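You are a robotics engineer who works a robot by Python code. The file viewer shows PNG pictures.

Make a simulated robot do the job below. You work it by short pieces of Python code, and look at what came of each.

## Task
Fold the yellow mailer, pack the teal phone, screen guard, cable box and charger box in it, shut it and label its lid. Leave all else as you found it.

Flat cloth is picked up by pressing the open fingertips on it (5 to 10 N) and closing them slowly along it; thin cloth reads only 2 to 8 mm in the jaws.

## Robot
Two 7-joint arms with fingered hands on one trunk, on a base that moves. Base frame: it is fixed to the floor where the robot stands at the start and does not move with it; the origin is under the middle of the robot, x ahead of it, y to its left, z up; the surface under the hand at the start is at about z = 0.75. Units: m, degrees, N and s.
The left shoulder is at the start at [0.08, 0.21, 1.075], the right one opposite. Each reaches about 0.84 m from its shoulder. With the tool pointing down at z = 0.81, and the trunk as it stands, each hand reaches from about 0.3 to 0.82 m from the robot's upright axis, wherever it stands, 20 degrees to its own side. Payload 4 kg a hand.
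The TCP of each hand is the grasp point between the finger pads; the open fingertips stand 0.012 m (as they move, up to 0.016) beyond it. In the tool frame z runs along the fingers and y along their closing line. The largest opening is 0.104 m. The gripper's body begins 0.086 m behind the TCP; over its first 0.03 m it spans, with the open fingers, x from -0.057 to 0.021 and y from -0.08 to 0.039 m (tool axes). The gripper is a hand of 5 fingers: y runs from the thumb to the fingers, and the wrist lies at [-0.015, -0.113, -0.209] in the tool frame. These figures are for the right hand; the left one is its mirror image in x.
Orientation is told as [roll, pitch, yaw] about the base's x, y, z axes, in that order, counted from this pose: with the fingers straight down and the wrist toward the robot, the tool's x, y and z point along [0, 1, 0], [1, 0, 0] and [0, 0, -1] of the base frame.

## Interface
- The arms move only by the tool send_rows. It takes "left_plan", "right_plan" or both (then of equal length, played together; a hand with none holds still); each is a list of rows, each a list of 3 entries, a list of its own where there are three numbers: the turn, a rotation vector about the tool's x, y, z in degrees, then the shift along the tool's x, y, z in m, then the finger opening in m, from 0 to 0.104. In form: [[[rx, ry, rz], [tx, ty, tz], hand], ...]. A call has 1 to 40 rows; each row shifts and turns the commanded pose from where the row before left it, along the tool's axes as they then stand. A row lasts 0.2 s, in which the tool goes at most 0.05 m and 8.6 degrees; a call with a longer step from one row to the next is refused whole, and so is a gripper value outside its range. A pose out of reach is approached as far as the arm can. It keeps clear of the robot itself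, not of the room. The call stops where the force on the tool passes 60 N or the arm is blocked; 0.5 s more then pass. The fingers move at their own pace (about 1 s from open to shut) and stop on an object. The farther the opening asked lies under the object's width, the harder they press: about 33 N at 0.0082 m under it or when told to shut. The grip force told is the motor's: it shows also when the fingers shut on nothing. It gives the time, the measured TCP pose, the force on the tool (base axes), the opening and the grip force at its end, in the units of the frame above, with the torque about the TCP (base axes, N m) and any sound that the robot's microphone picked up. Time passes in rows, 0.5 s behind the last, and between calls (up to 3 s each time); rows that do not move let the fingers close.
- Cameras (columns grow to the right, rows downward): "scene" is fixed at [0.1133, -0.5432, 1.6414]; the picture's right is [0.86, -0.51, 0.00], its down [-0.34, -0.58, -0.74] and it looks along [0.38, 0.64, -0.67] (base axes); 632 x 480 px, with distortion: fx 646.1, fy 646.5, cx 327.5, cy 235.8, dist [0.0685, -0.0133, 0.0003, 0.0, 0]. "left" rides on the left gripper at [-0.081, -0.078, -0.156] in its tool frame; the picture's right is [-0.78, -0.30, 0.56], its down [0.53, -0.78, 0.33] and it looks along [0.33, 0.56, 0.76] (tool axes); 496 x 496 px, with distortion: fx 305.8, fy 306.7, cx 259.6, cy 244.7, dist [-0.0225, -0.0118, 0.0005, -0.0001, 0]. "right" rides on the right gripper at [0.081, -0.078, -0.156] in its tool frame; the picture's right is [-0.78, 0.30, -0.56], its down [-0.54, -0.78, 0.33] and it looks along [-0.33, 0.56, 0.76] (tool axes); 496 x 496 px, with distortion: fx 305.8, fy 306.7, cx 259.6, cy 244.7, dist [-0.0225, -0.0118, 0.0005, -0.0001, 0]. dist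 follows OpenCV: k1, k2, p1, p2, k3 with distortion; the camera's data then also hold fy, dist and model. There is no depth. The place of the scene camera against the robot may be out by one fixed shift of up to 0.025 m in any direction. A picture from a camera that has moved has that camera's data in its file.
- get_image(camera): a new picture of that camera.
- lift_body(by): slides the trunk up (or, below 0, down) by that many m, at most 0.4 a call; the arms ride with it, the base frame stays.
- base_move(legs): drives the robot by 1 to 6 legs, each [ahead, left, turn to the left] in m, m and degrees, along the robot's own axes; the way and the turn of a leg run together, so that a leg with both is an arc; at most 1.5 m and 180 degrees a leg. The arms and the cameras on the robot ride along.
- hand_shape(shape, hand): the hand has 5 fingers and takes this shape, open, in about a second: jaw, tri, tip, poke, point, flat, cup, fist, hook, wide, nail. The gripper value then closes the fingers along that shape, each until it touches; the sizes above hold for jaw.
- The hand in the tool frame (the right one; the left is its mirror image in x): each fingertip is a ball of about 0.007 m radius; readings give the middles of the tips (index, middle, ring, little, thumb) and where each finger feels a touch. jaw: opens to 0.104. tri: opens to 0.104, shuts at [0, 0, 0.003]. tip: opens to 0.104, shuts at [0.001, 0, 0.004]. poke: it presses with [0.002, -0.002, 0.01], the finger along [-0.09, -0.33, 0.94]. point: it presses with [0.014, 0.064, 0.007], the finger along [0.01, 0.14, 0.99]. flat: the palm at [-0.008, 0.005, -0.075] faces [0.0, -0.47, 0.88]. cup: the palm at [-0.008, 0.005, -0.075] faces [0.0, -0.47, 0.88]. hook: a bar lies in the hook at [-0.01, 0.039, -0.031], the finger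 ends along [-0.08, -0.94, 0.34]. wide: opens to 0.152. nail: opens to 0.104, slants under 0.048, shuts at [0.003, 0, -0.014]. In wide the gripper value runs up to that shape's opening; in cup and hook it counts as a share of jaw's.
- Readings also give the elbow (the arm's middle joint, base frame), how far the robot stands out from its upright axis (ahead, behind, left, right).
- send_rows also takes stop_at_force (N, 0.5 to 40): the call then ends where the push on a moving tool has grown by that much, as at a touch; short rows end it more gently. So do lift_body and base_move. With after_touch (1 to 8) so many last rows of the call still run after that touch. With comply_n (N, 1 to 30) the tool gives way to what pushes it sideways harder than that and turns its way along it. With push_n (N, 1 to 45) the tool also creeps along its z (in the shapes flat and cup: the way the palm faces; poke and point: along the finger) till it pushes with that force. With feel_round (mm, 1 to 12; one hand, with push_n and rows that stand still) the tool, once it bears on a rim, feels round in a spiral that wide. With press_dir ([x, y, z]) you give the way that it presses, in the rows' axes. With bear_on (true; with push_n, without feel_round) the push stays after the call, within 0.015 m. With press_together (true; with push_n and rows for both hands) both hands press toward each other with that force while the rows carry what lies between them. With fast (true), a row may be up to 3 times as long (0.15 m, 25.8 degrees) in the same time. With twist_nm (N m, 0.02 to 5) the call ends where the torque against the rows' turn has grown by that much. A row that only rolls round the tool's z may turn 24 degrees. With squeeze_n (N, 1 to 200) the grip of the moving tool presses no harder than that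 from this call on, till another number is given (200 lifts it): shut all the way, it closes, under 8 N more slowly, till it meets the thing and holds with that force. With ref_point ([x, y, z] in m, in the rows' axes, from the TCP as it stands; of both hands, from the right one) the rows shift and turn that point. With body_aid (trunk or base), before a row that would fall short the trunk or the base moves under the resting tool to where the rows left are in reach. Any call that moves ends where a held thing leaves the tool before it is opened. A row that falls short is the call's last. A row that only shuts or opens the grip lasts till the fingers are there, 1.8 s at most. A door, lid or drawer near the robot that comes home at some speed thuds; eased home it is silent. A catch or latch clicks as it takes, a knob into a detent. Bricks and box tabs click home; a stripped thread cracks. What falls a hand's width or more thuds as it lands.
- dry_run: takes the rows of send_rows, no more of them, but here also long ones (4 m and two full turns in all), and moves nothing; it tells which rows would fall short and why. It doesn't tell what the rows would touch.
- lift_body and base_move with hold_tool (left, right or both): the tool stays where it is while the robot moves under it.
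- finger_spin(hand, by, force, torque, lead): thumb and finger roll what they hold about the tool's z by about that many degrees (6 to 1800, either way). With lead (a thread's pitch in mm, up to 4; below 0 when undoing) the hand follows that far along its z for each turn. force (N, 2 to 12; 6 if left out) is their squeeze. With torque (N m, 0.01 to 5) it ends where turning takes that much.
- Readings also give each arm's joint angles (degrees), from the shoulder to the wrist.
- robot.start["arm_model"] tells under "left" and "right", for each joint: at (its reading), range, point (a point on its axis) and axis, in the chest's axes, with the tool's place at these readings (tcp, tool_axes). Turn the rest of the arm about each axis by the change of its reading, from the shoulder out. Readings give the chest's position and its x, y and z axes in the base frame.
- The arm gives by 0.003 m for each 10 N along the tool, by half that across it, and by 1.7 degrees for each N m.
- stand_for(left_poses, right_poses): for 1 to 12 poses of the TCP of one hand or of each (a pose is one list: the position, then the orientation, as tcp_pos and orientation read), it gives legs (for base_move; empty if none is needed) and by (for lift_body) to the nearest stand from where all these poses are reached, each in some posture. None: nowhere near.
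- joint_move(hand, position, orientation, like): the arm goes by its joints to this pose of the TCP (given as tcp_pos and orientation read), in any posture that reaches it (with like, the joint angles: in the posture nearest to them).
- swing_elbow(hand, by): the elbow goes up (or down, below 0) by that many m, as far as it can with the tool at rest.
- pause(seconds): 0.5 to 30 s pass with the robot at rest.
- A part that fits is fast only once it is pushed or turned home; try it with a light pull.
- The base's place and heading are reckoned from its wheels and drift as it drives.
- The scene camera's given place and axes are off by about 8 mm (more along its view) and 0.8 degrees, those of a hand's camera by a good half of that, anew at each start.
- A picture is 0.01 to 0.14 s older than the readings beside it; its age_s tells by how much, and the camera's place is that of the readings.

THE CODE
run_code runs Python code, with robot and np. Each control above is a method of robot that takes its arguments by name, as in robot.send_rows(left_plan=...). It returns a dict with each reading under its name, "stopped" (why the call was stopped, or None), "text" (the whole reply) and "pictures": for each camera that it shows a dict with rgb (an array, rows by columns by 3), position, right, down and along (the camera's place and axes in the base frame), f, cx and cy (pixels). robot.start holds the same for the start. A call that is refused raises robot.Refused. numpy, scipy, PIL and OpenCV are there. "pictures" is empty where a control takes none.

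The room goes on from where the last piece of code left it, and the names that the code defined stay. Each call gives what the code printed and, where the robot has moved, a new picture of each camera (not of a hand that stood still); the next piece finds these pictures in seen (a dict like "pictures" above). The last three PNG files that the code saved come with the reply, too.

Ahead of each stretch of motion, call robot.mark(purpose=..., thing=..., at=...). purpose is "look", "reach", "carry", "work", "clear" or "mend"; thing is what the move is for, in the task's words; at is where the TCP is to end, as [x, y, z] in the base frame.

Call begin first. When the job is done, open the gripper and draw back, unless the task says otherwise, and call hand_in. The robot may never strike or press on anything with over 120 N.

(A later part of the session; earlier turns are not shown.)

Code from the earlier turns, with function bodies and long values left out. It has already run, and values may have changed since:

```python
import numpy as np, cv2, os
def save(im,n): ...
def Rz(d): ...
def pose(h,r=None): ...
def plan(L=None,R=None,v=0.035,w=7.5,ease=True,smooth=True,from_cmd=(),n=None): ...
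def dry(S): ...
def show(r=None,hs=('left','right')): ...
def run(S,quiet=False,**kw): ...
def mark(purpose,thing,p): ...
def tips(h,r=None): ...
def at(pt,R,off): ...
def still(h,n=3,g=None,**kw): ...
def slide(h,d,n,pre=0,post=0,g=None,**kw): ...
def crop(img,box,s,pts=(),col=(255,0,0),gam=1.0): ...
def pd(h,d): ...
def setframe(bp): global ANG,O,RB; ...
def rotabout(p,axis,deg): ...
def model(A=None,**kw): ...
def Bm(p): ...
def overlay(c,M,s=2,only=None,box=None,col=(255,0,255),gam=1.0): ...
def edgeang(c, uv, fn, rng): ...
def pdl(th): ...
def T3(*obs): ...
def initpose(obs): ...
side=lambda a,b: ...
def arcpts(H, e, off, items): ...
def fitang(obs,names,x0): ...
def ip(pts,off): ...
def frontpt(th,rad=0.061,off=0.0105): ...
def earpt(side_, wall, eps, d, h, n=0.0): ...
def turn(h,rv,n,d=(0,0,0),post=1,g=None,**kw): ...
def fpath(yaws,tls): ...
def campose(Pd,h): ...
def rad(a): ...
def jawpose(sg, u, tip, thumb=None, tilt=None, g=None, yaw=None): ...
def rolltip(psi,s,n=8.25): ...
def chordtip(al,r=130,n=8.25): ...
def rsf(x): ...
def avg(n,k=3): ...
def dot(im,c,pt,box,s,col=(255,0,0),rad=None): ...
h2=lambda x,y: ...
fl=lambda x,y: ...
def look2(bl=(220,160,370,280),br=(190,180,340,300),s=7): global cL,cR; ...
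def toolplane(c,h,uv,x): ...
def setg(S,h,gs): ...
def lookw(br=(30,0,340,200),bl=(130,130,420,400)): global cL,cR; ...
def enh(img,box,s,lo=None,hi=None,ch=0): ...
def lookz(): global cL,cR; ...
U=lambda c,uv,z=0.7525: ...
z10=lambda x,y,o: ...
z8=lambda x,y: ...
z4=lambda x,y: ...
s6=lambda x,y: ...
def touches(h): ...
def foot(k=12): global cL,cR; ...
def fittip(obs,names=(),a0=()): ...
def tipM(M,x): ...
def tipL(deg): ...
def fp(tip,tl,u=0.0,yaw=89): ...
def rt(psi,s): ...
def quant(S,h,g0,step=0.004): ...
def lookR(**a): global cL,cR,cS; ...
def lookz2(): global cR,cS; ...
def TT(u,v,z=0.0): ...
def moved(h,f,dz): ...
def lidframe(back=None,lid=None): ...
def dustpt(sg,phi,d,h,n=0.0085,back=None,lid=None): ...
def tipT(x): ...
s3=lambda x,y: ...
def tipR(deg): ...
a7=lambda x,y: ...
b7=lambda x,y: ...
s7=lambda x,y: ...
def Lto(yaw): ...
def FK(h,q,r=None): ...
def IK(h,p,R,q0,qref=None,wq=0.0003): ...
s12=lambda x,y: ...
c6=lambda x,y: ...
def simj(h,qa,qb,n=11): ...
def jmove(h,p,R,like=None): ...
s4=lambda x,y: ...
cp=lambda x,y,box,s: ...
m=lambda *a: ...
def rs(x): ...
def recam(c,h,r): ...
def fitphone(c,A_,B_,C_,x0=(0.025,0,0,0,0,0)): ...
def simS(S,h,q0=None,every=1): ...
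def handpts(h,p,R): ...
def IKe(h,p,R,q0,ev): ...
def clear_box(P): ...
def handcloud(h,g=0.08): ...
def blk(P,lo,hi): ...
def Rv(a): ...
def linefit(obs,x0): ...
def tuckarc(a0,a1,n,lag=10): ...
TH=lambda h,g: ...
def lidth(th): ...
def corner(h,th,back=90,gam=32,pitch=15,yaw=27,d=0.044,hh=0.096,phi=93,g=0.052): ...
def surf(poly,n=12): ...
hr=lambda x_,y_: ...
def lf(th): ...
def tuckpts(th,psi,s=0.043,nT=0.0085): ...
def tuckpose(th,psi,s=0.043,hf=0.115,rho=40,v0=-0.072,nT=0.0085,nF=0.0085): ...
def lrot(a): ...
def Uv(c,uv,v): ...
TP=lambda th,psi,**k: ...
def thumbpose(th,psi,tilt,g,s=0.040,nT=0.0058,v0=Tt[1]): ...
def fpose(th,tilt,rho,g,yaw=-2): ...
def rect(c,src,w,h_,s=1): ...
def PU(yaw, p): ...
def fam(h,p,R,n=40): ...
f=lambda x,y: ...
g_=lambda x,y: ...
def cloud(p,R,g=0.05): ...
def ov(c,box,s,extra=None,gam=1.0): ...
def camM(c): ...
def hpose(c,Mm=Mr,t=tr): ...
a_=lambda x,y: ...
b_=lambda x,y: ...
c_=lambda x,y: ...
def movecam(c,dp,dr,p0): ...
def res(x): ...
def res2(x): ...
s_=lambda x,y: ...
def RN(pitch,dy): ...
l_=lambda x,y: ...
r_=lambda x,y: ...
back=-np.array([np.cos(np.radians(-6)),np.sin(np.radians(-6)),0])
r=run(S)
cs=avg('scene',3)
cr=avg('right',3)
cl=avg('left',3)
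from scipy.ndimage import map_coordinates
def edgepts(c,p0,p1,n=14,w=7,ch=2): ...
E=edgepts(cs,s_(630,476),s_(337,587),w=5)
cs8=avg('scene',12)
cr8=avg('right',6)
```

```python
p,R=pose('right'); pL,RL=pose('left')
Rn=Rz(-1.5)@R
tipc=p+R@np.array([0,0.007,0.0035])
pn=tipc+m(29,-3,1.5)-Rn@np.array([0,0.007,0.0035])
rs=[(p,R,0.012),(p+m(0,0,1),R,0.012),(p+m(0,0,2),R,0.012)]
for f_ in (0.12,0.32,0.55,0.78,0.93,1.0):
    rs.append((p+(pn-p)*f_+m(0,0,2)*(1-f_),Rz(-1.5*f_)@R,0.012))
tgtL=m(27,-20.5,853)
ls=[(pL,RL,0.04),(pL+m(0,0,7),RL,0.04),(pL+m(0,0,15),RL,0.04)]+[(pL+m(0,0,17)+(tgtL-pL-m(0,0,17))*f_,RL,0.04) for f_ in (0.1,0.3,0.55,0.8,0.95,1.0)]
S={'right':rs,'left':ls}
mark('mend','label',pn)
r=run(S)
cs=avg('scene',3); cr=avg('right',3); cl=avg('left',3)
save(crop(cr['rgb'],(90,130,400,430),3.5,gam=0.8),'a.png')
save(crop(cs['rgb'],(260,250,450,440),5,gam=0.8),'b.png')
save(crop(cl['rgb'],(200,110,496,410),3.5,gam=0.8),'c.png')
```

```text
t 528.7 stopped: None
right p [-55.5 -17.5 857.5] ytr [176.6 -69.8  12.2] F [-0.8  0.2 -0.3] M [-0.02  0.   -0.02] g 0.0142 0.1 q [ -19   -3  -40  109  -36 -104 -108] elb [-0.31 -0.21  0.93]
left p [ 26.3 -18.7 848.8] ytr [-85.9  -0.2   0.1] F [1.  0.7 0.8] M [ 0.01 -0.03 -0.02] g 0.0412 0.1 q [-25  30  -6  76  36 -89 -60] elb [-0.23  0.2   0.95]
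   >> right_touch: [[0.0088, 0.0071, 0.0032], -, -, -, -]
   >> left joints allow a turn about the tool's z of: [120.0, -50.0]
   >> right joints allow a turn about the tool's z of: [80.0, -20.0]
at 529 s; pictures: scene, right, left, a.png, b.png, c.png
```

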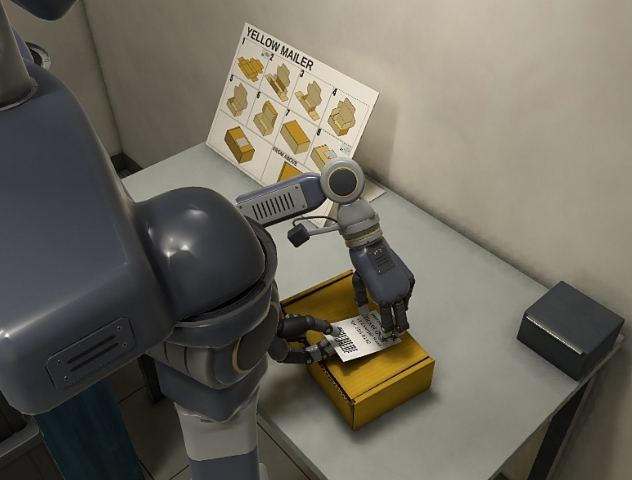

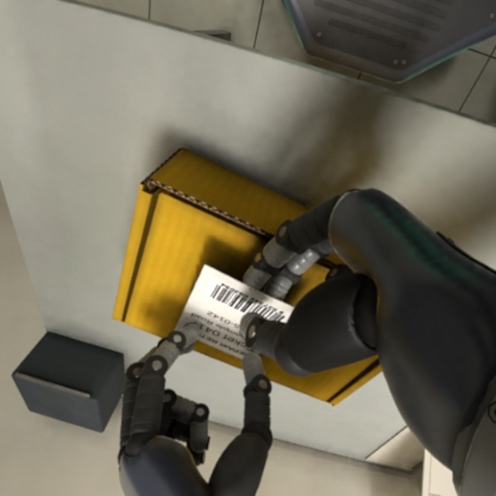

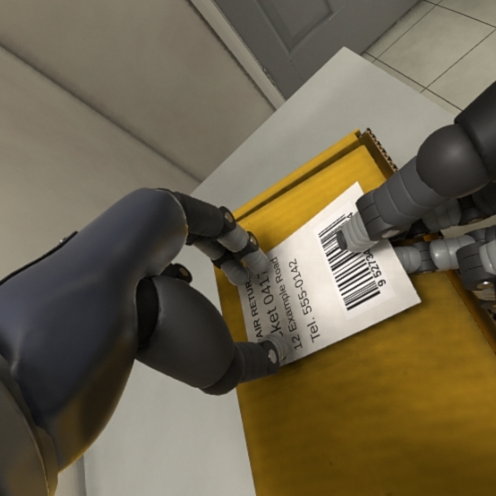

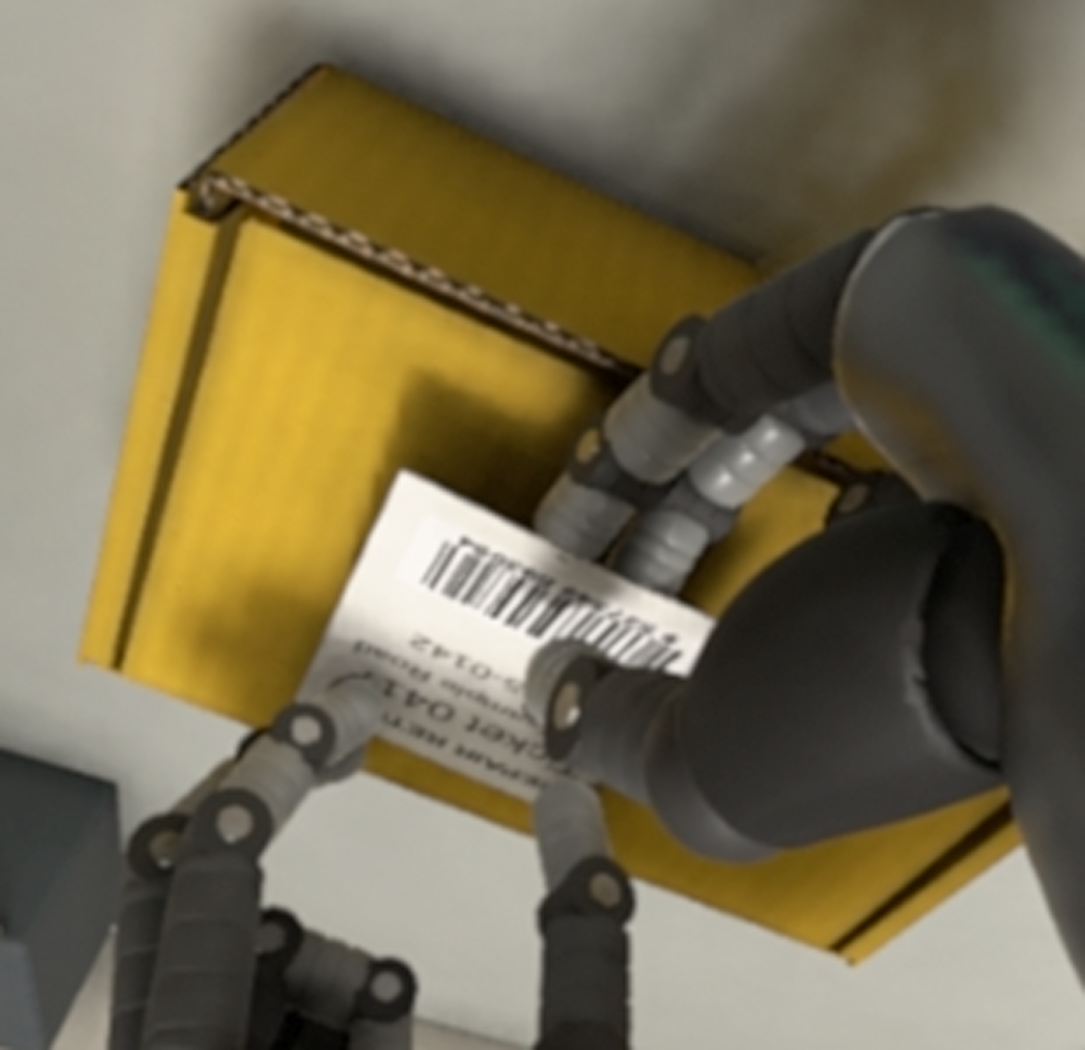

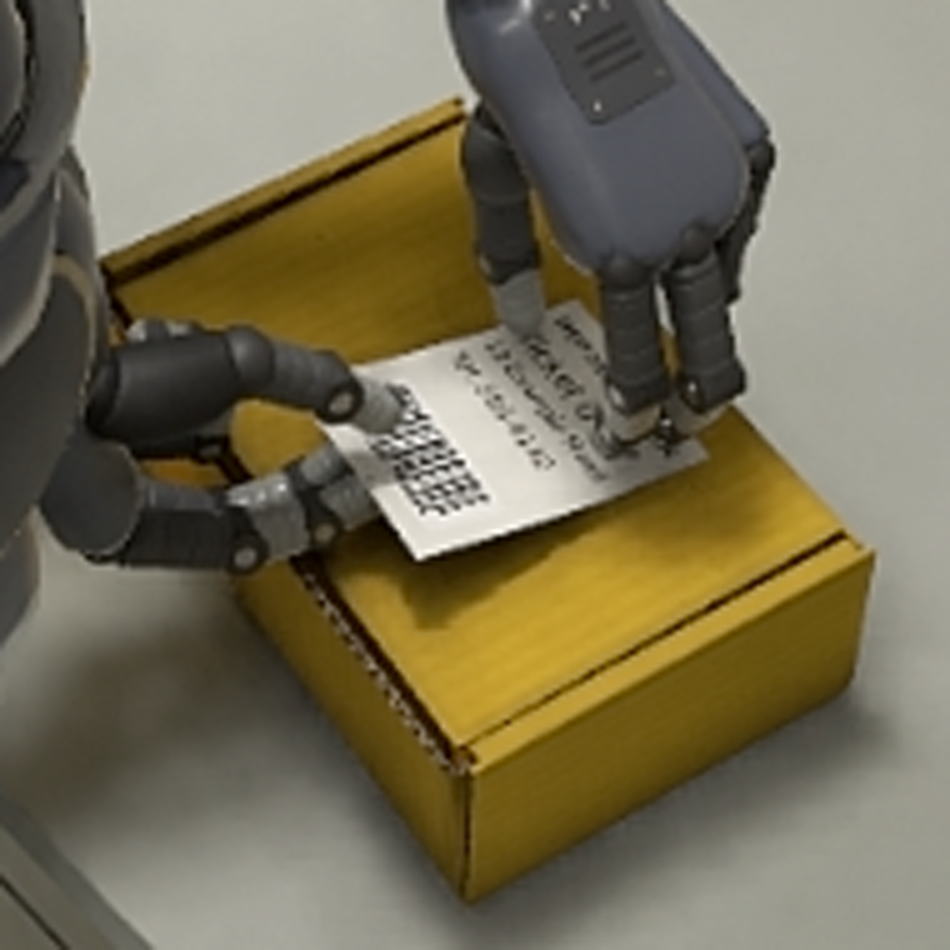

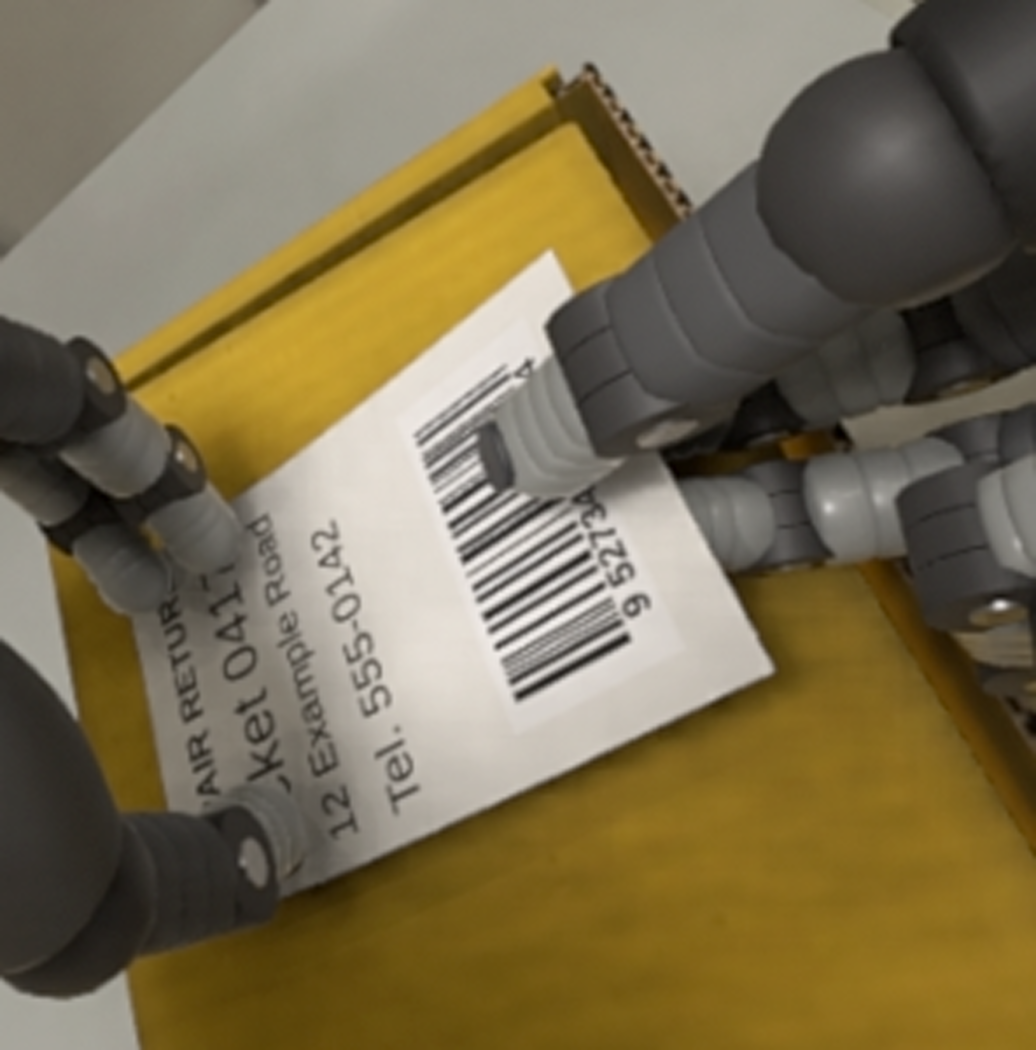

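```python
print('NR',end=' ');T3((cs,s_(415,562)),(cl,l_(552,249)))
print('FR',U(cs,s_(711,457),.8255),'FL',U(cs,s_(577,298),.8245))
print('NL',Uv(cl,l_(775,672),19.5),Uv(cl,l_(775,672),18))
print('lidFR',end=' ');T3((cs,s_(455,745)),(cl,l_(573,121)))
print('far edge by left',U(cl,l_(135,622),.825),U(cl,l_(170,808),.825),'lid back',U(cl,l_(50,550),.826),U(cl,l_(138,1040),.826))
print(np.round(tips('left')*1000,1))
```

```text
NR [-62.5 -59.3 847.3] [[0.2, -0.1], [0.7, -0.1]]
FR [ 49.3 -62.7 825.5] FL [ 52.9  15.8 824.5]
NL [-59.7  19.5 855. ] [-59.4  18.  848.5]
lidFR [ -77.9 -104.1  819.8] [[-0.0, 0.0], [-0.0, 0.0]]
far edge by left [ 49.9 -49.2 825. ] [ 51.8  -8.5 825. ] lid back [ 67.9 -77.  826. ] [ 69.4  29.2 826. ]
[[ 20.8 -47.2 844.6]
 [ 37.2 -44.5 844.7]
 [ 51.  -11.2 904. ]
 [ 61.   -8.4 910.5]
 [ 24.5   9.1 846.5]]
at 529 s; pictures: none, as the robot has not moved
```

```python
mark('work','label',m(28,-22,836))
r=slide('left',m(2,-3.5,-14),5,stop_at_force=6)
r=still('left',n=6,push_n=13,bear_on=True)
cl0=avg('left',2)
save(crop(cl0['rgb'],(200,110,496,410),3.5,gam=0.8),'a.png')
p,R=pose('right')
mark('clear','label',p+back*0.008)
r=slide('right',back*0.008,8,stop_at_force=2.5); show(r,('left',))
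cs=avg('scene',3); cr=avg('right',3); cl=avg('left',3)
save(crop(cr['rgb'],(90,130,400,430),3.5,gam=0.8),'b.png')
save(crop(cl['rgb'],(200,110,496,410),3.5,gam=0.8),'c.png')
```

```text
t 530.1 stopped: None
left p [ 27.8 -23.4 836.7] ytr [-86.   -0.1   0.2] F [-0.6 -0.5  3.7] M [-0.06 -0.05  0.04] g 0.0412 0.2 q [-25  30  -6  74  36 -87 -62] elb [-0.23  0.19  0.96]
   >> left_touch: [-, [0.0128, 0.0248, 0.0106], -, -, -]
   >> right_touch: [[0.0087, 0.0071, 0.0047], -, -, -, -]
   >> left joints allow a turn about the tool's z of: [100.0, -50.0]
t 531.7 stopped: None
left p [ 28.3 -23.8 836.9] ytr [-86.   -0.3   0.3] F [-1.5  1.  14.4] M [0.14 0.03 0.02] g 0.0392 0.1 q [-26  30  -6  74  36 -86 -62] elb [-0.23  0.2   0.96]
   >> left_mean force: [-1.86, 0.53, 12.12]
   >> left_still pressing with: 13
   >> left_touch: [-, [0.0134, 0.0248, 0.0112], -, -, [-0.0047, -0.0317, 0.0122]]
   >> right_mean force: [0.28, -0.05, 0.05]
   >> right_touch: [[0.0097, 0.0069, 0.0037], -, -, -, -]
   >> left joints allow a turn about the tool's z of: [90.0, -50.0]
t 533.8 stopped: None
right p [-63.5 -15.8 858.9] ytr [176.7 -69.9  12.1] F [ 0.4  0.1 -0.1] M [-0.03 -0.04  0.02] g 0.0144 0.1 q [ -19   -3  -41  110  -37 -104 -108] elb [-0.31 -0.21  0.93]
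   >> left_still pressing with: 13
   >> left_touch: [[-0.0051, 0.0252, 0.0117], [0.0142, 0.0223, 0.0112], -, -, [-0.0041, -0.0245, 0.0115]]
   >> right joints allow a turn about the tool's z of: [80.0, -10.0]
t 533.8 stopped: None
left p [ 28.4 -22.6 836.6] ytr [-86.   -0.    0.3] F [-0.6 -0.2 12.2] M [-0.04  0.03  0.  ] g 0.0357 1.6 q [-25  30  -6  74  36 -86 -62] elb [-0.23  0.2   0.96]
   >> left_still pressing with: 13
   >> left_touch: [[-0.0051, 0.0252, 0.0117], [0.0142, 0.0223, 0.0112], -, -, [-0.0041, -0.0245, 0.0115]]
   >> right joints allow a turn about the tool's z of: [80.0, -10.0]
at 534 s; pictures: scene, right, left, a.png, b.png, c.png
```

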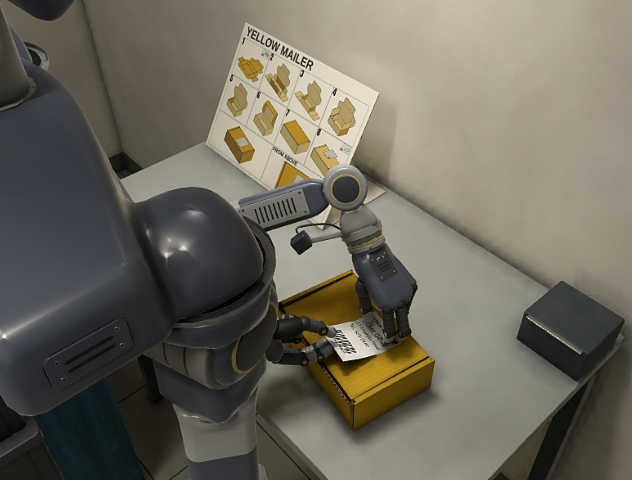

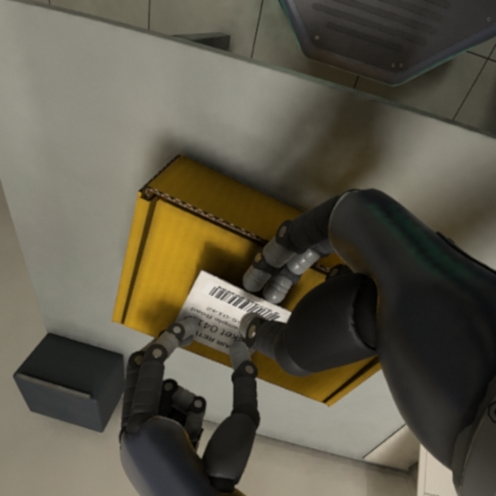

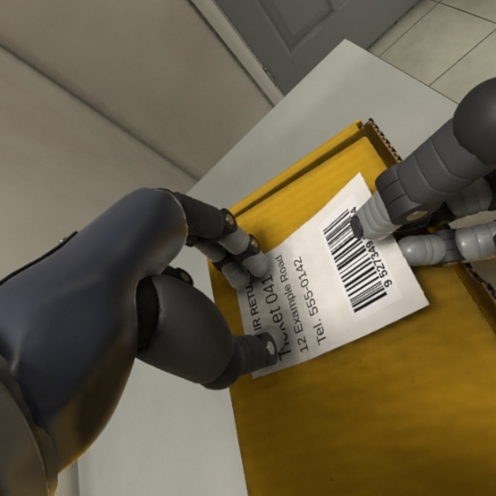

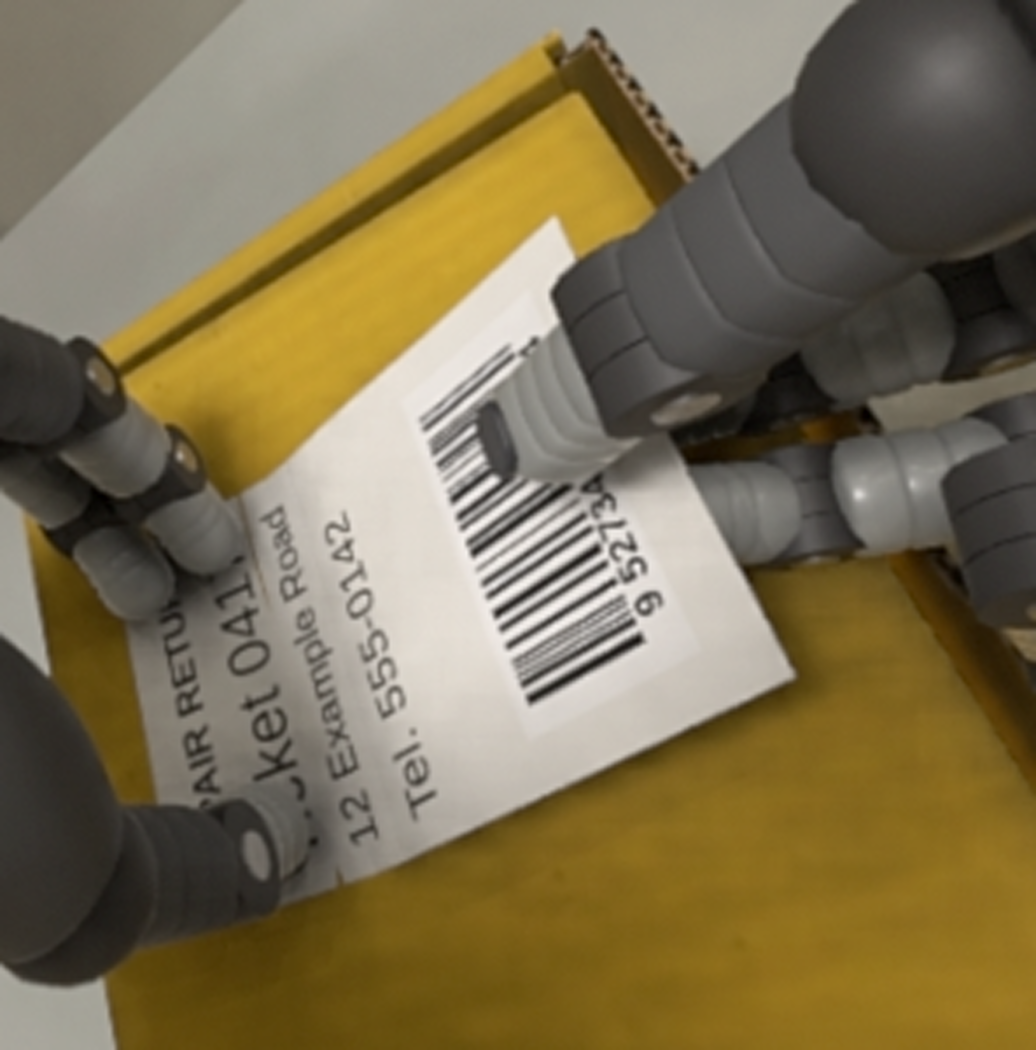

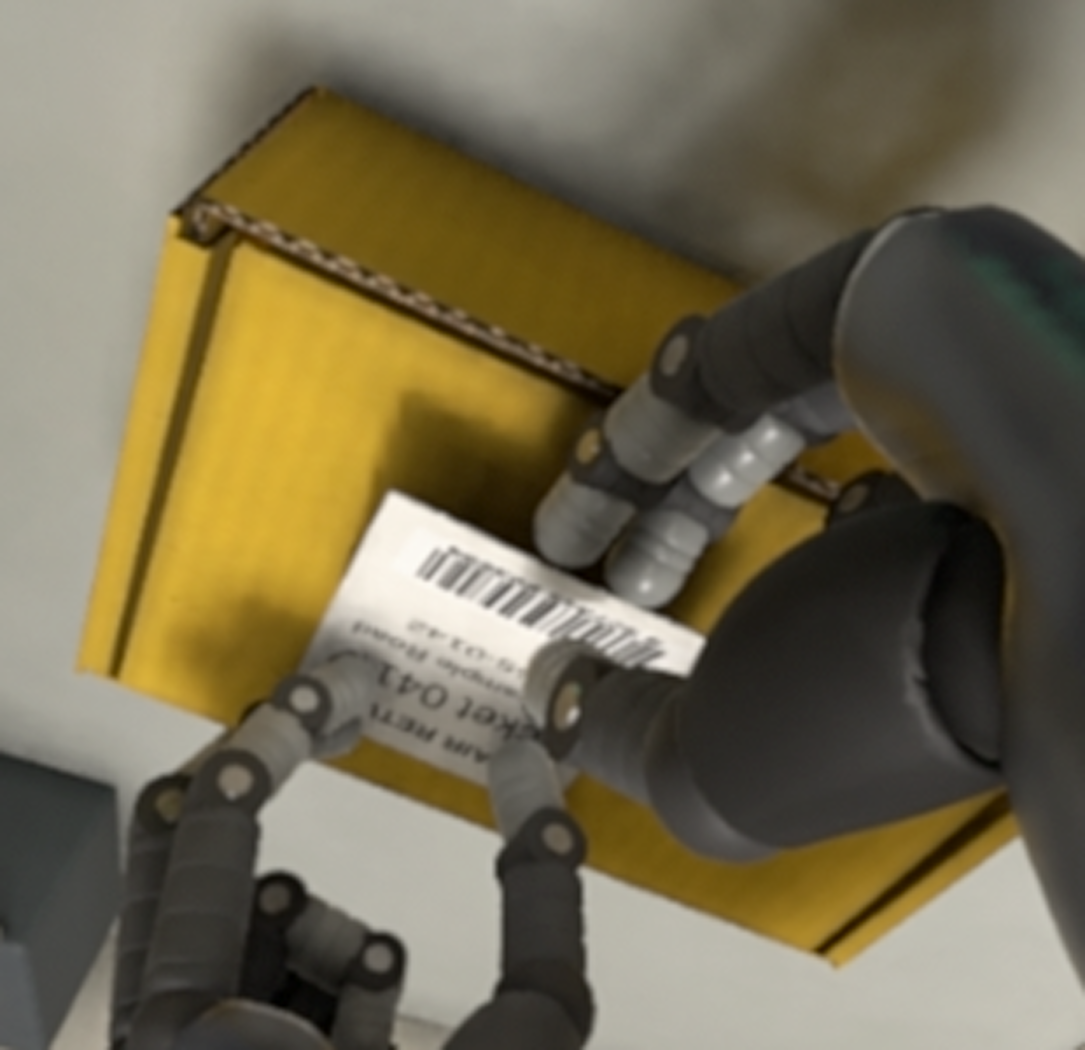

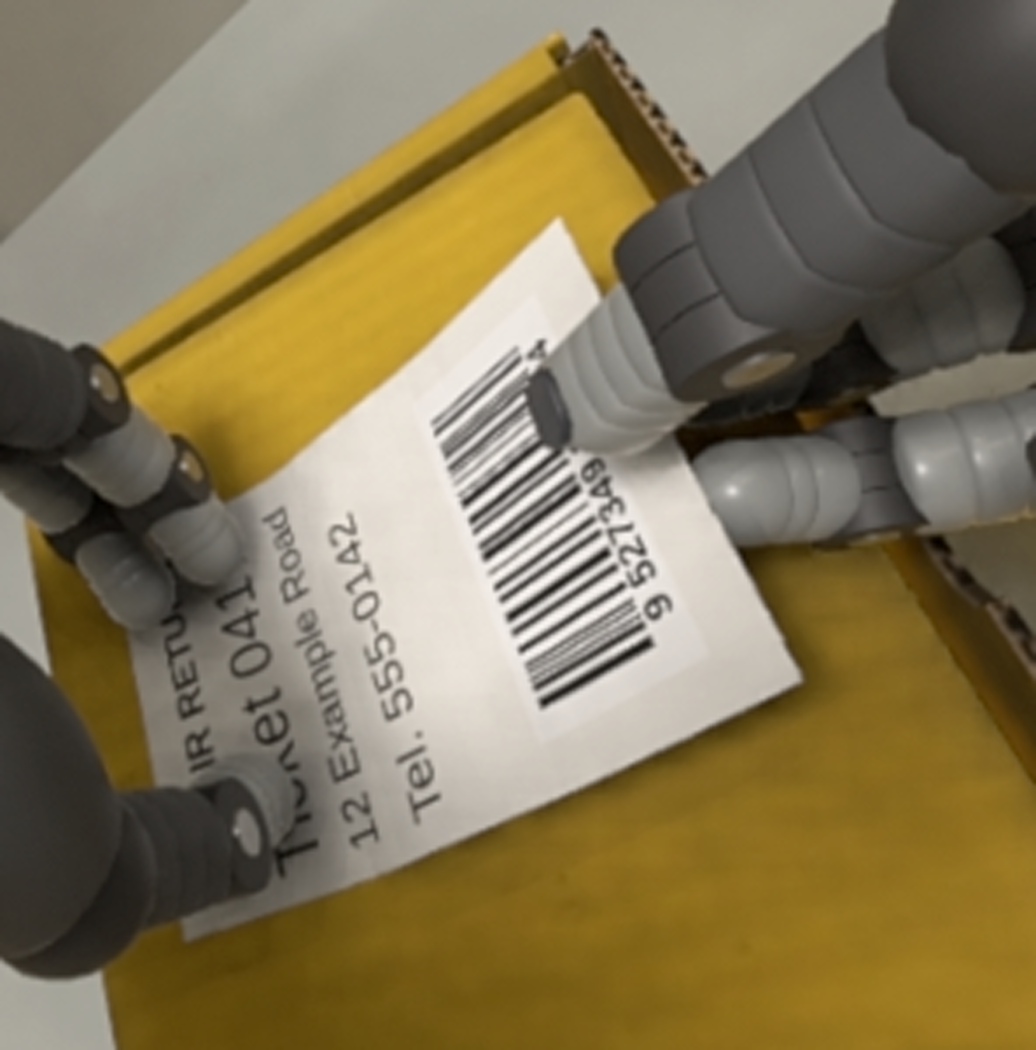

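```python
p,R=pose('right')
Rrest=PU(-5,28); prest=m(-55,-225,925)
S=plan(R=[(p+back*0.016+m(0,0,2),R),(m(-90,-45,880),PU(-14,24)),(m(-82,-130,912),PU(-10,27)),(prest,Rrest)],v=0.024)
S=setg(S,'right',lambda i:0.012 if i<4 else 0.06)
simS(S,'right',every=2); dry(S)
for i,(p_,R_,g__) in enumerate(S['right']):
    P_=cloud(p_,R_,g__); P_=np.vstack([P_,p_+np.array([[0,g__/2+0.037,-0.038],[-0.045,0.04,-0.045]])@R_.T]); over=P_[(P_[:,0]>-0.092)&(abs(P_[:,1])<0.125)]
    print(i,np.round(p_*1000),None if len(over)==0 else round(over[:,2].min()*1000))
```

```text
0 [-64. -16. 859.] [176.7 -69.9  12.1] [ -19   -2  -41  109  -36 -104 -107] 0.0 step 1
2 [-87. -26. 870.] [170.7 -68.    5.3] [ -20   -7  -41  116  -37 -105 -108] 0.0 step 6
4 [-89. -66. 890.] [167.1 -65.2   0. ] [ -18  -15  -34  127  -36 -102 -119] 0.0 step 6
6 [ -85. -108.  906.] [169.  -63.8   0. ] [ -16  -22  -25  136  -32  -99 -131] 0.0 step 6
8 [ -78. -151.  916.] [171.1 -62.8   0. ] [ -13  -27  -13  142  -23  -95 -144] 0.0 step 7
10 [ -66. -193.  923.] [173.4 -62.3   0. ] [  -7  -29    3  145   -8  -92 -161] 0.0 step 8
12 [ -55. -225.  925.] [175. -62.   0.] [  -8  -26   19  144    5  -94 -171] 0.0 step 8
12 rows; right hand would fall short: row 10, 11, 12 (row 10: the arm would meet the robot's body; short by 0.022 m and 1.0 degrees; another posture of the arm reaches the last pose; with body_aid the robot looks for a place from which the rows are in reach)
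right fingertips at the last pose, as now bent (base frame): [[0.446, -0.217, 0.912], [0.447, -0.199, 0.911], [0.405, -0.181, 0.957], [0.4, -0.17, 0.961], [0.459, -0.209, 0.936]]
0 [-64. -16. 859.] 840
1 [-75. -14. 860.] 841
2 [-87. -26. 870.] 887
3 [-90. -46. 880.] 897
4 [-89. -66. 890.] 929
5 [-88. -87. 899.] 937
6 [ -85. -108.  906.] 944
7 [ -82. -129.  912.] None
8 [ -78. -151.  916.] None
9 [ -73. -172.  920.] None
10 [ -66. -193.  923.] None
11 [ -59. -214.  925.] None
12 [ -55. -225.  925.] None
at 534 s; pictures: scene
```

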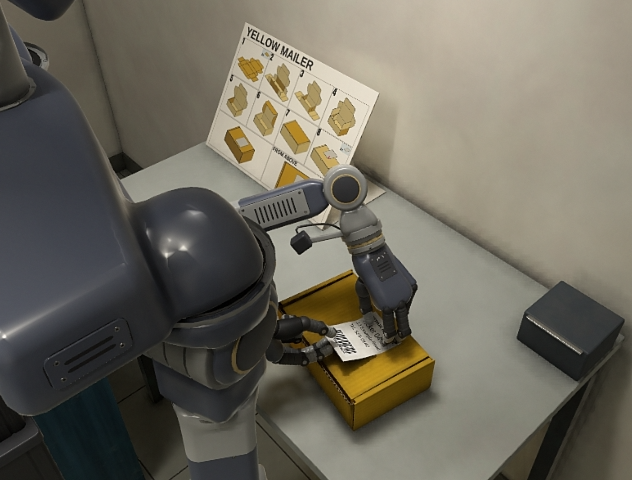

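```python
Rrest=PU(-24,22); prest=m(-5,-260,910)
S=plan(R=[(p+back*0.016+m(0,0,2),R),(m(-86,-50,880),PU(-17,22)),(m(-68,-135,905),PU(-20,22)),(m(-35,-205,910),PU(-22,22)),(prest,Rrest)],v=0.026)
S=setg(S,'right',lambda i:0.012 if i<4 else 0.06)
simS(S,'right',every=2); d_=dry(S)
for i,(p_,R_,g__) in enumerate(S['right']):
    P_=cloud(p_,R_,g__); P_=np.vstack([P_,p_+np.array([[0,g__/2+0.037,-0.038],[-0.045,0.04,-0.045]])@R_.T]); over=P_[(P_[:,0]>-0.095)&(abs(P_[:,1])<0.125)]
    print(i,np.round(p_*1000),None if len(over)==0 else round(over[:,2].min()*1000),end='; ')
if 'every row is in reach' in d_['text']:
    mark('clear','label',prest)
    r=run(S); show(r,('left',))
    cs=avg('scene',3); cl=avg('left',3)
    save(crop(cs['rgb'],(260,250,450,440),5,gam=0.8),'b.png')
    save(crop(cl['rgb'],(200,110,496,410),3.5,gam=0.8),'c.png')
```

```text
0 [-64. -16. 859.] [176.7 -69.9  12.1] [ -19   -2  -41  109  -36 -104 -107] 0.0 step 1
2 [-85. -30. 871.] [168.8 -69.    5.1] [ -20   -7  -41  115  -38 -105 -107] 0.0 step 6
4 [-84. -74. 889.] [162.1 -68.   -0. ] [ -18  -15  -34  125  -40 -102 -114] 0.0 step 4
6 [ -73. -119.  902.] [160.6 -68.    0. ] [ -16  -20  -26  132  -38  -98 -122] 0.0 step 4
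8 [ -56. -164.  908.] [159.2 -68.    0. ] [ -12  -24  -15  136  -31  -93 -132] 0.0 step 5
10 [ -34. -207.  910.] [157.9 -68.    0. ] [  -6  -22   -4  136  -22  -89 -143] 0.0 step 5
12 [ -11. -250.  910.] [156.4 -68.    0. ] [  -1  -18    5  134  -13  -88 -153] 0.0 step 5
13 rows; every row is in reach
right fingertips at the last pose, as now bent (base frame): [[0.496, -0.25, 0.897], [0.503, -0.233, 0.896], [0.464, -0.2, 0.938], [0.463, -0.188, 0.941], [0.508, -0.245, 0.922]]
0 [-64. -16. 859.] 840; 1 [-75. -14. 860.] 841; 2 [-85. -30. 871.] 851; 3 [-86. -52. 881.] 861; 4 [-84. -74. 889.] 929; 5 [-79. -97. 897.] 855; 6 [ -73. -119.  902.] 861; 7 [ -66. -142.  906.] 897; 8 [ -56. -164.  908.] 888; 9 [ -45. -186.  909.] 889; 10 [ -34. -207.  910.] None; 11 [ -23. -228.  910.] None; 12 [ -11. -250.  910.] None; 13 [  -5. -260.  910.] None; t 536.9 stopped: None
right p [  -6.4 -262.5  910.5] ytr [155.1 -68.   -1. ] F [-0.6  0.2  0.6] M [0.02 0.03 0.05] g 0.0589 0.0 q [  -2  -18   10  133  -10  -88 -156] elb [-0.4  -0.2   0.95]
   >> left_still pressing with: 13
   >> left_touch: [[-0.0068, 0.026, 0.0109], [0.0124, 0.0221, 0.0109], -, -, [-0.0052, -0.0258, 0.0107]]
   >> right joints allow a turn about the tool's z of: [50.0, -50.0]
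t 536.9 stopped: None
left p [ 28.4 -23.  836.4] ytr [-85.9  -0.1   0.3] F [-0.7 -0.2 14.1] M [ 0.05 -0.   -0.03] g 0.0372 0.8 q [-26  30  -6  74  36 -86 -62] elb [-0.23  0.2   0.95]
   >> left_still pressing with: 13
   >> left_touch: [[-0.0068, 0.026, 0.0109], [0.0124, 0.0221, 0.0109], -, -, [-0.0052, -0.0258, 0.0107]]
   >> right joints allow a turn about the tool's z of: [50.0, -50.0]
at 537 s; pictures: scene, right, b.png, c.png
```

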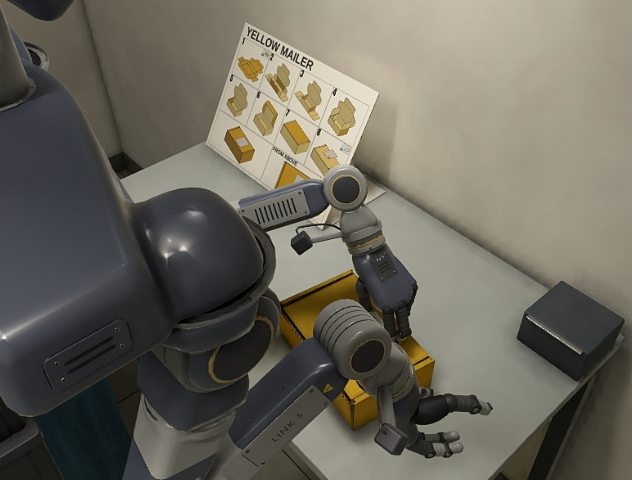

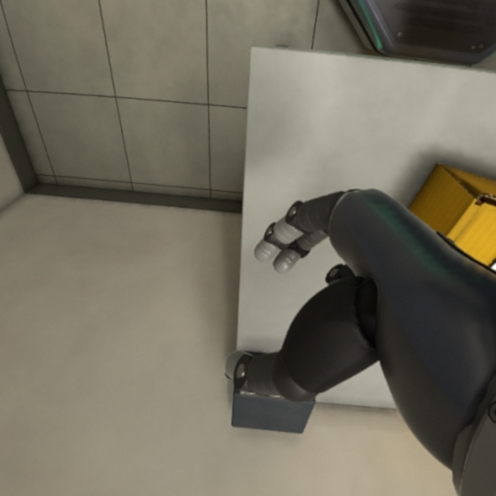

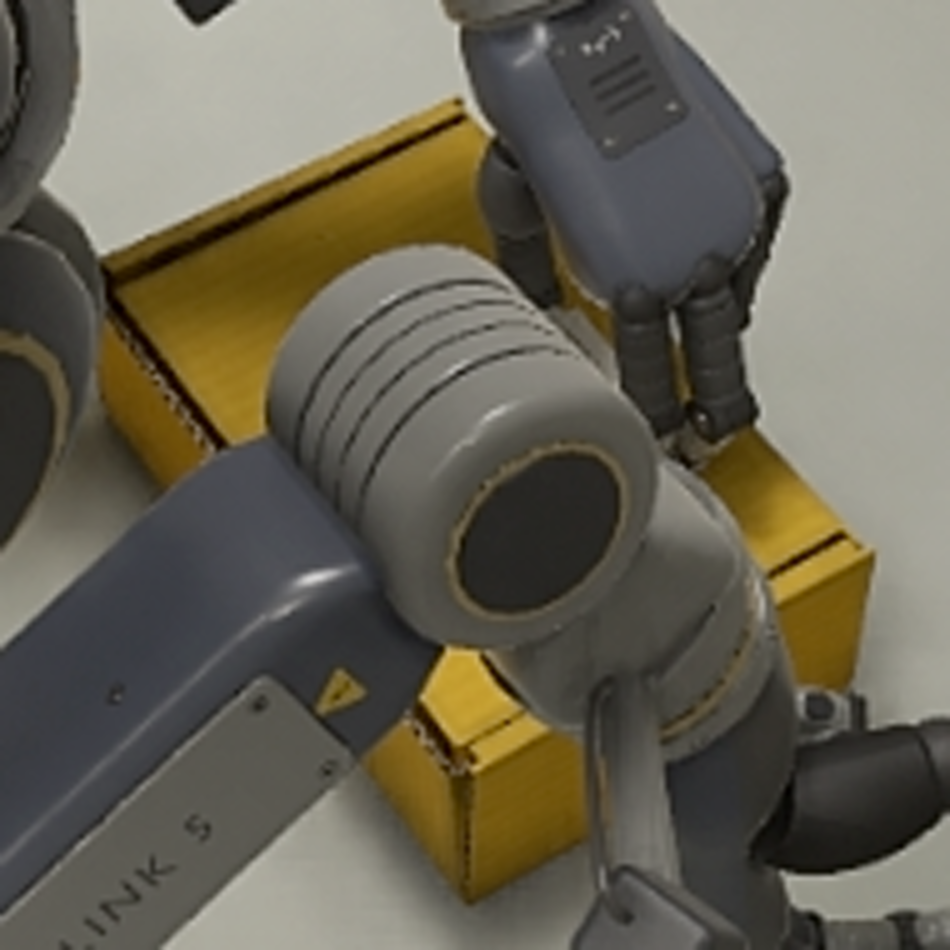

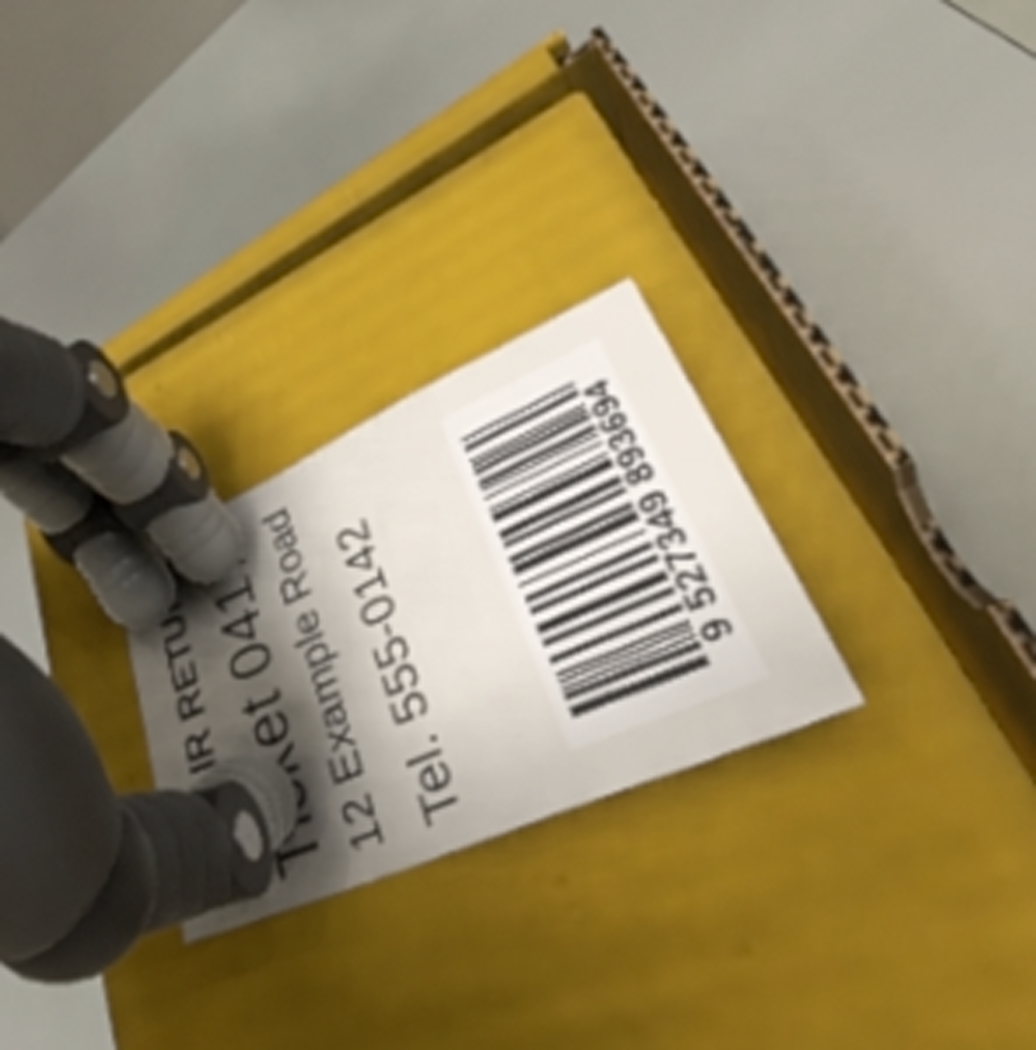

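```python
def hop(u,v,zc):
    pL,RL=pose('left'); t=m(u,v,zc+7)
    seq=[(pL,RL,0.04),(pL+m(0,0,8),RL,0.04),(pL+m(0,0,13)+(t-pL)*np.array([0.15,0.15,0]),RL,0.04),(pL+m(0,0,14)+(t-pL)*np.array([0.55,0.55,0]),RL,0.04),(t+m(0,0,4)-(t-pL)*np.array([0.08,0.08,0]),RL,0.04),(t,RL,0.04)]
    return run({'left':seq})
mark('work','label',m(-7,-22,835))
r=hop(-7,-22,835.3)
r=slide('left',m(0,0,-(pose('left')[0][2]*1000-831)),5,stop_at_force=8)
print(np.round(pose('left')[0]*1000,1))
cl=avg('left',3)
save(crop(cl['rgb'],(150,90,496,436),3,gam=0.8),'c.png')
```

```text
t 538.8 stopped: None
left p [ -7.8 -20.9 836.2] ytr [-86.   -0.2   0.3] F [-0.  -0.9  3.3] M [-0.04 -0.02  0.  ] g 0.0402 0.0 q [-26  24  -6  83  35 -88 -59] elb [-0.26  0.2   0.94]
   >> left_touch: [-, [0.0131, 0.0241, 0.0113], -, -, -]
   >> left joints allow a turn about the tool's z of: [140.0, -230.0]
t 540.3 stopped: stopped in row 5 (left hand): the force on the tool changed by as much as was asked; the commanded pose now lies on the row's line, as far along as the tool got
left p [ -6.8 -21.9 835.8] ytr [-86.1   0.1   0.2] F [-0.5  0.1  3.1] M [-0.07 -0.04  0.  ] g 0.0401 0.0 q [-26  24  -6  83  35 -88 -59] elb [-0.26  0.2   0.94]
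   >> left_touch: [-, [0.013, 0.0263, 0.0121], -, -, -]
   >> left joints allow a turn about the tool's z of: [140.0, -230.0]
   >> stopped in row 5 (left hand): the force on the tool changed by as much as was asked; the commanded pose now lies on the row's line, as far along as the tool got
[ -6.8 -21.9 835.8]
at 540 s; pictures: scene, left, c.png
```

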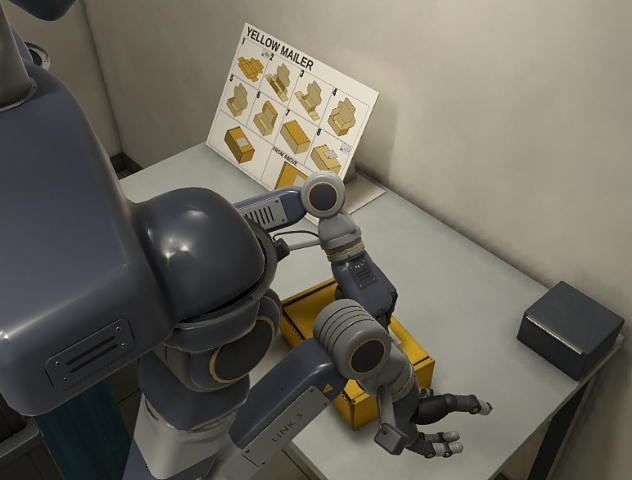

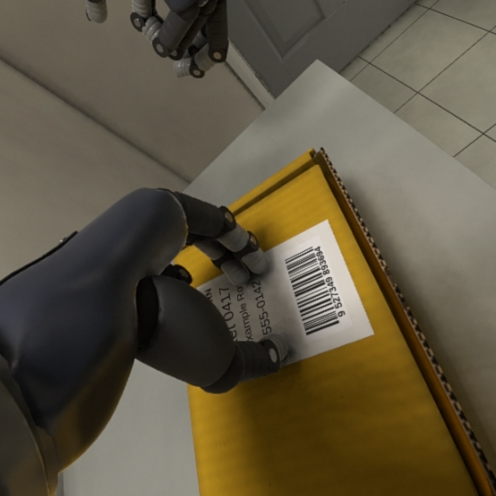

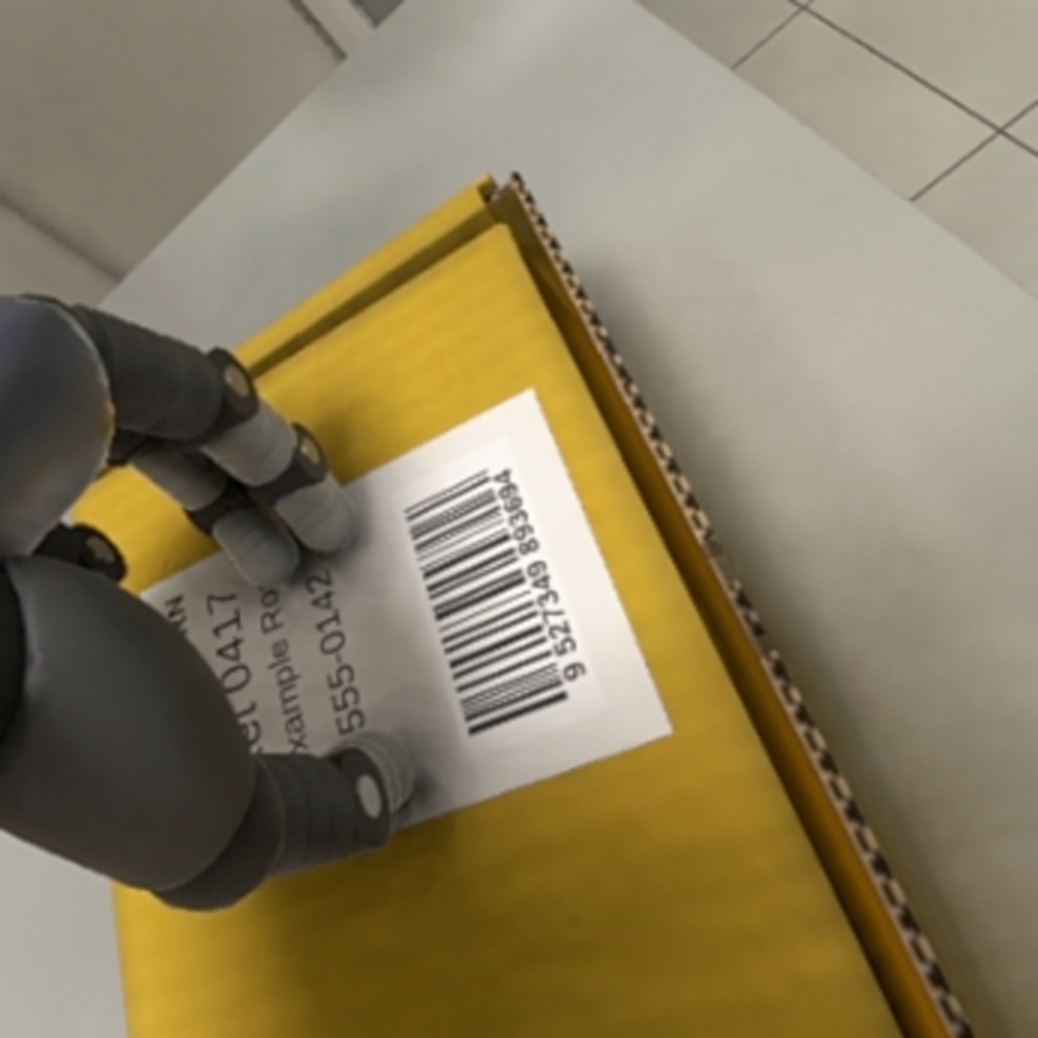

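```python
mark('work','label',pose('left')[0])
r=still('left',n=5,push_n=13)
def hop2(u,v,dz=0):
    pL,RL=pose('left'); d=m(u,v,0)-pL; d[2]=0
    seq=[(pL,RL,0.04)]+[(pL+d*f_+m(0,0,h_),RL,0.04) for f_,h_ in ((0,9),(0.12,16),(0.5,17),(0.88,14),(1,8+dz))]
    return run({'left':seq})
mark('work','label',m(-45,-21,834))
r=hop2(-45,-21,-1)
r=slide('left',m(0,0,-(pose('left')[0][2]*1000-830)),3,stop_at_force=5)
if r['left_ft_force'][2]>1.5 or r['stopped']:
    r=still('left',n=6,push_n=13)
cl=avg('left',3)
save(crop(cl['rgb'],(120,120,440,440),3.3,gam=0.8),'c.png')
```

```text
t 541.4 stopped: None
left p [ -7.8 -21.7 835. ] ytr [-86.1   0.1   0.6] F [-1.3  0.8 13.3] M [ 0.1  -0.01 -0.04] g 0.0416 0.1 q [-26  24  -6  82  35 -87 -59] elb [-0.26  0.21  0.94]
   >> left_mean force: [-0.77, -0.15, 10.14]
   >> left_touch: [-, [0.0136, 0.0249, 0.0112], -, -, [-0.0037, -0.0325, 0.0119]]
   >> right_mean force: [0.14, -0.05, 0.04]
   >> left joints allow a turn about the tool's z of: [130.0, -230.0]
t 542.9 stopped: None
left p [-45.1 -21.2 834.9] ytr [-86.1  -0.2   0.2] F [ 0.3  0.3 -0.2] M [-0.05 -0.04  0.02] g 0.0404 0.0 q [-27  18  -8  91  34 -88 -57] elb [-0.29  0.21  0.93]
   >> left_touch: [-, [0.0124, 0.0267, 0.0119], -, -, -]
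   >> left joints allow a turn about the tool's z of: [150.0, -240.0]
t 544.2 stopped: stopped in row 3 (left hand): the force on the tool changed by as much as was asked; the commanded pose now lies on the row's line, as far along as the tool got
left p [-44.6 -20.3 834.2] ytr [-86.1   0.2   0.3] F [0.1 0.1 0.9] M [-0.   -0.05 -0.03] g 0.0408 0.1 q [-26  17  -8  91  34 -88 -57] elb [-0.3   0.21  0.93]
   >> left_touch: [-, [0.0133, 0.0251, 0.0111], -, -, [-0.0035, -0.0316, 0.0123]]
   >> left joints allow a turn about the tool's z of: [150.0, -240.0]
   >> stopped in row 3 (left hand): the force on the tool changed by as much as was asked; the commanded pose now lies on the row's line, as far along as the tool got
t 545.9 stopped: None
left p [-45.  -21.1 834.2] ytr [-86.1   0.2   0.3] F [-2.5  0.8 13.1] M [ 0.02 -0.03  0.01] g 0.0413 0.0 q [-27  18  -8  90  34 -88 -57] elb [-0.29  0.21  0.93]
   >> left_mean force: [-1.34, 0.31, 11.66]
   >> left_touch: [-, [0.0131, 0.0255, 0.0109], -, -, [-0.0046, -0.0323, 0.0118]]
   >> right_mean force: [0.15, -0.04, 0.08]
   >> left joints allow a turn about the tool's z of: [150.0, -240.0]
at 546 s; pictures: scene, left, c.png
```

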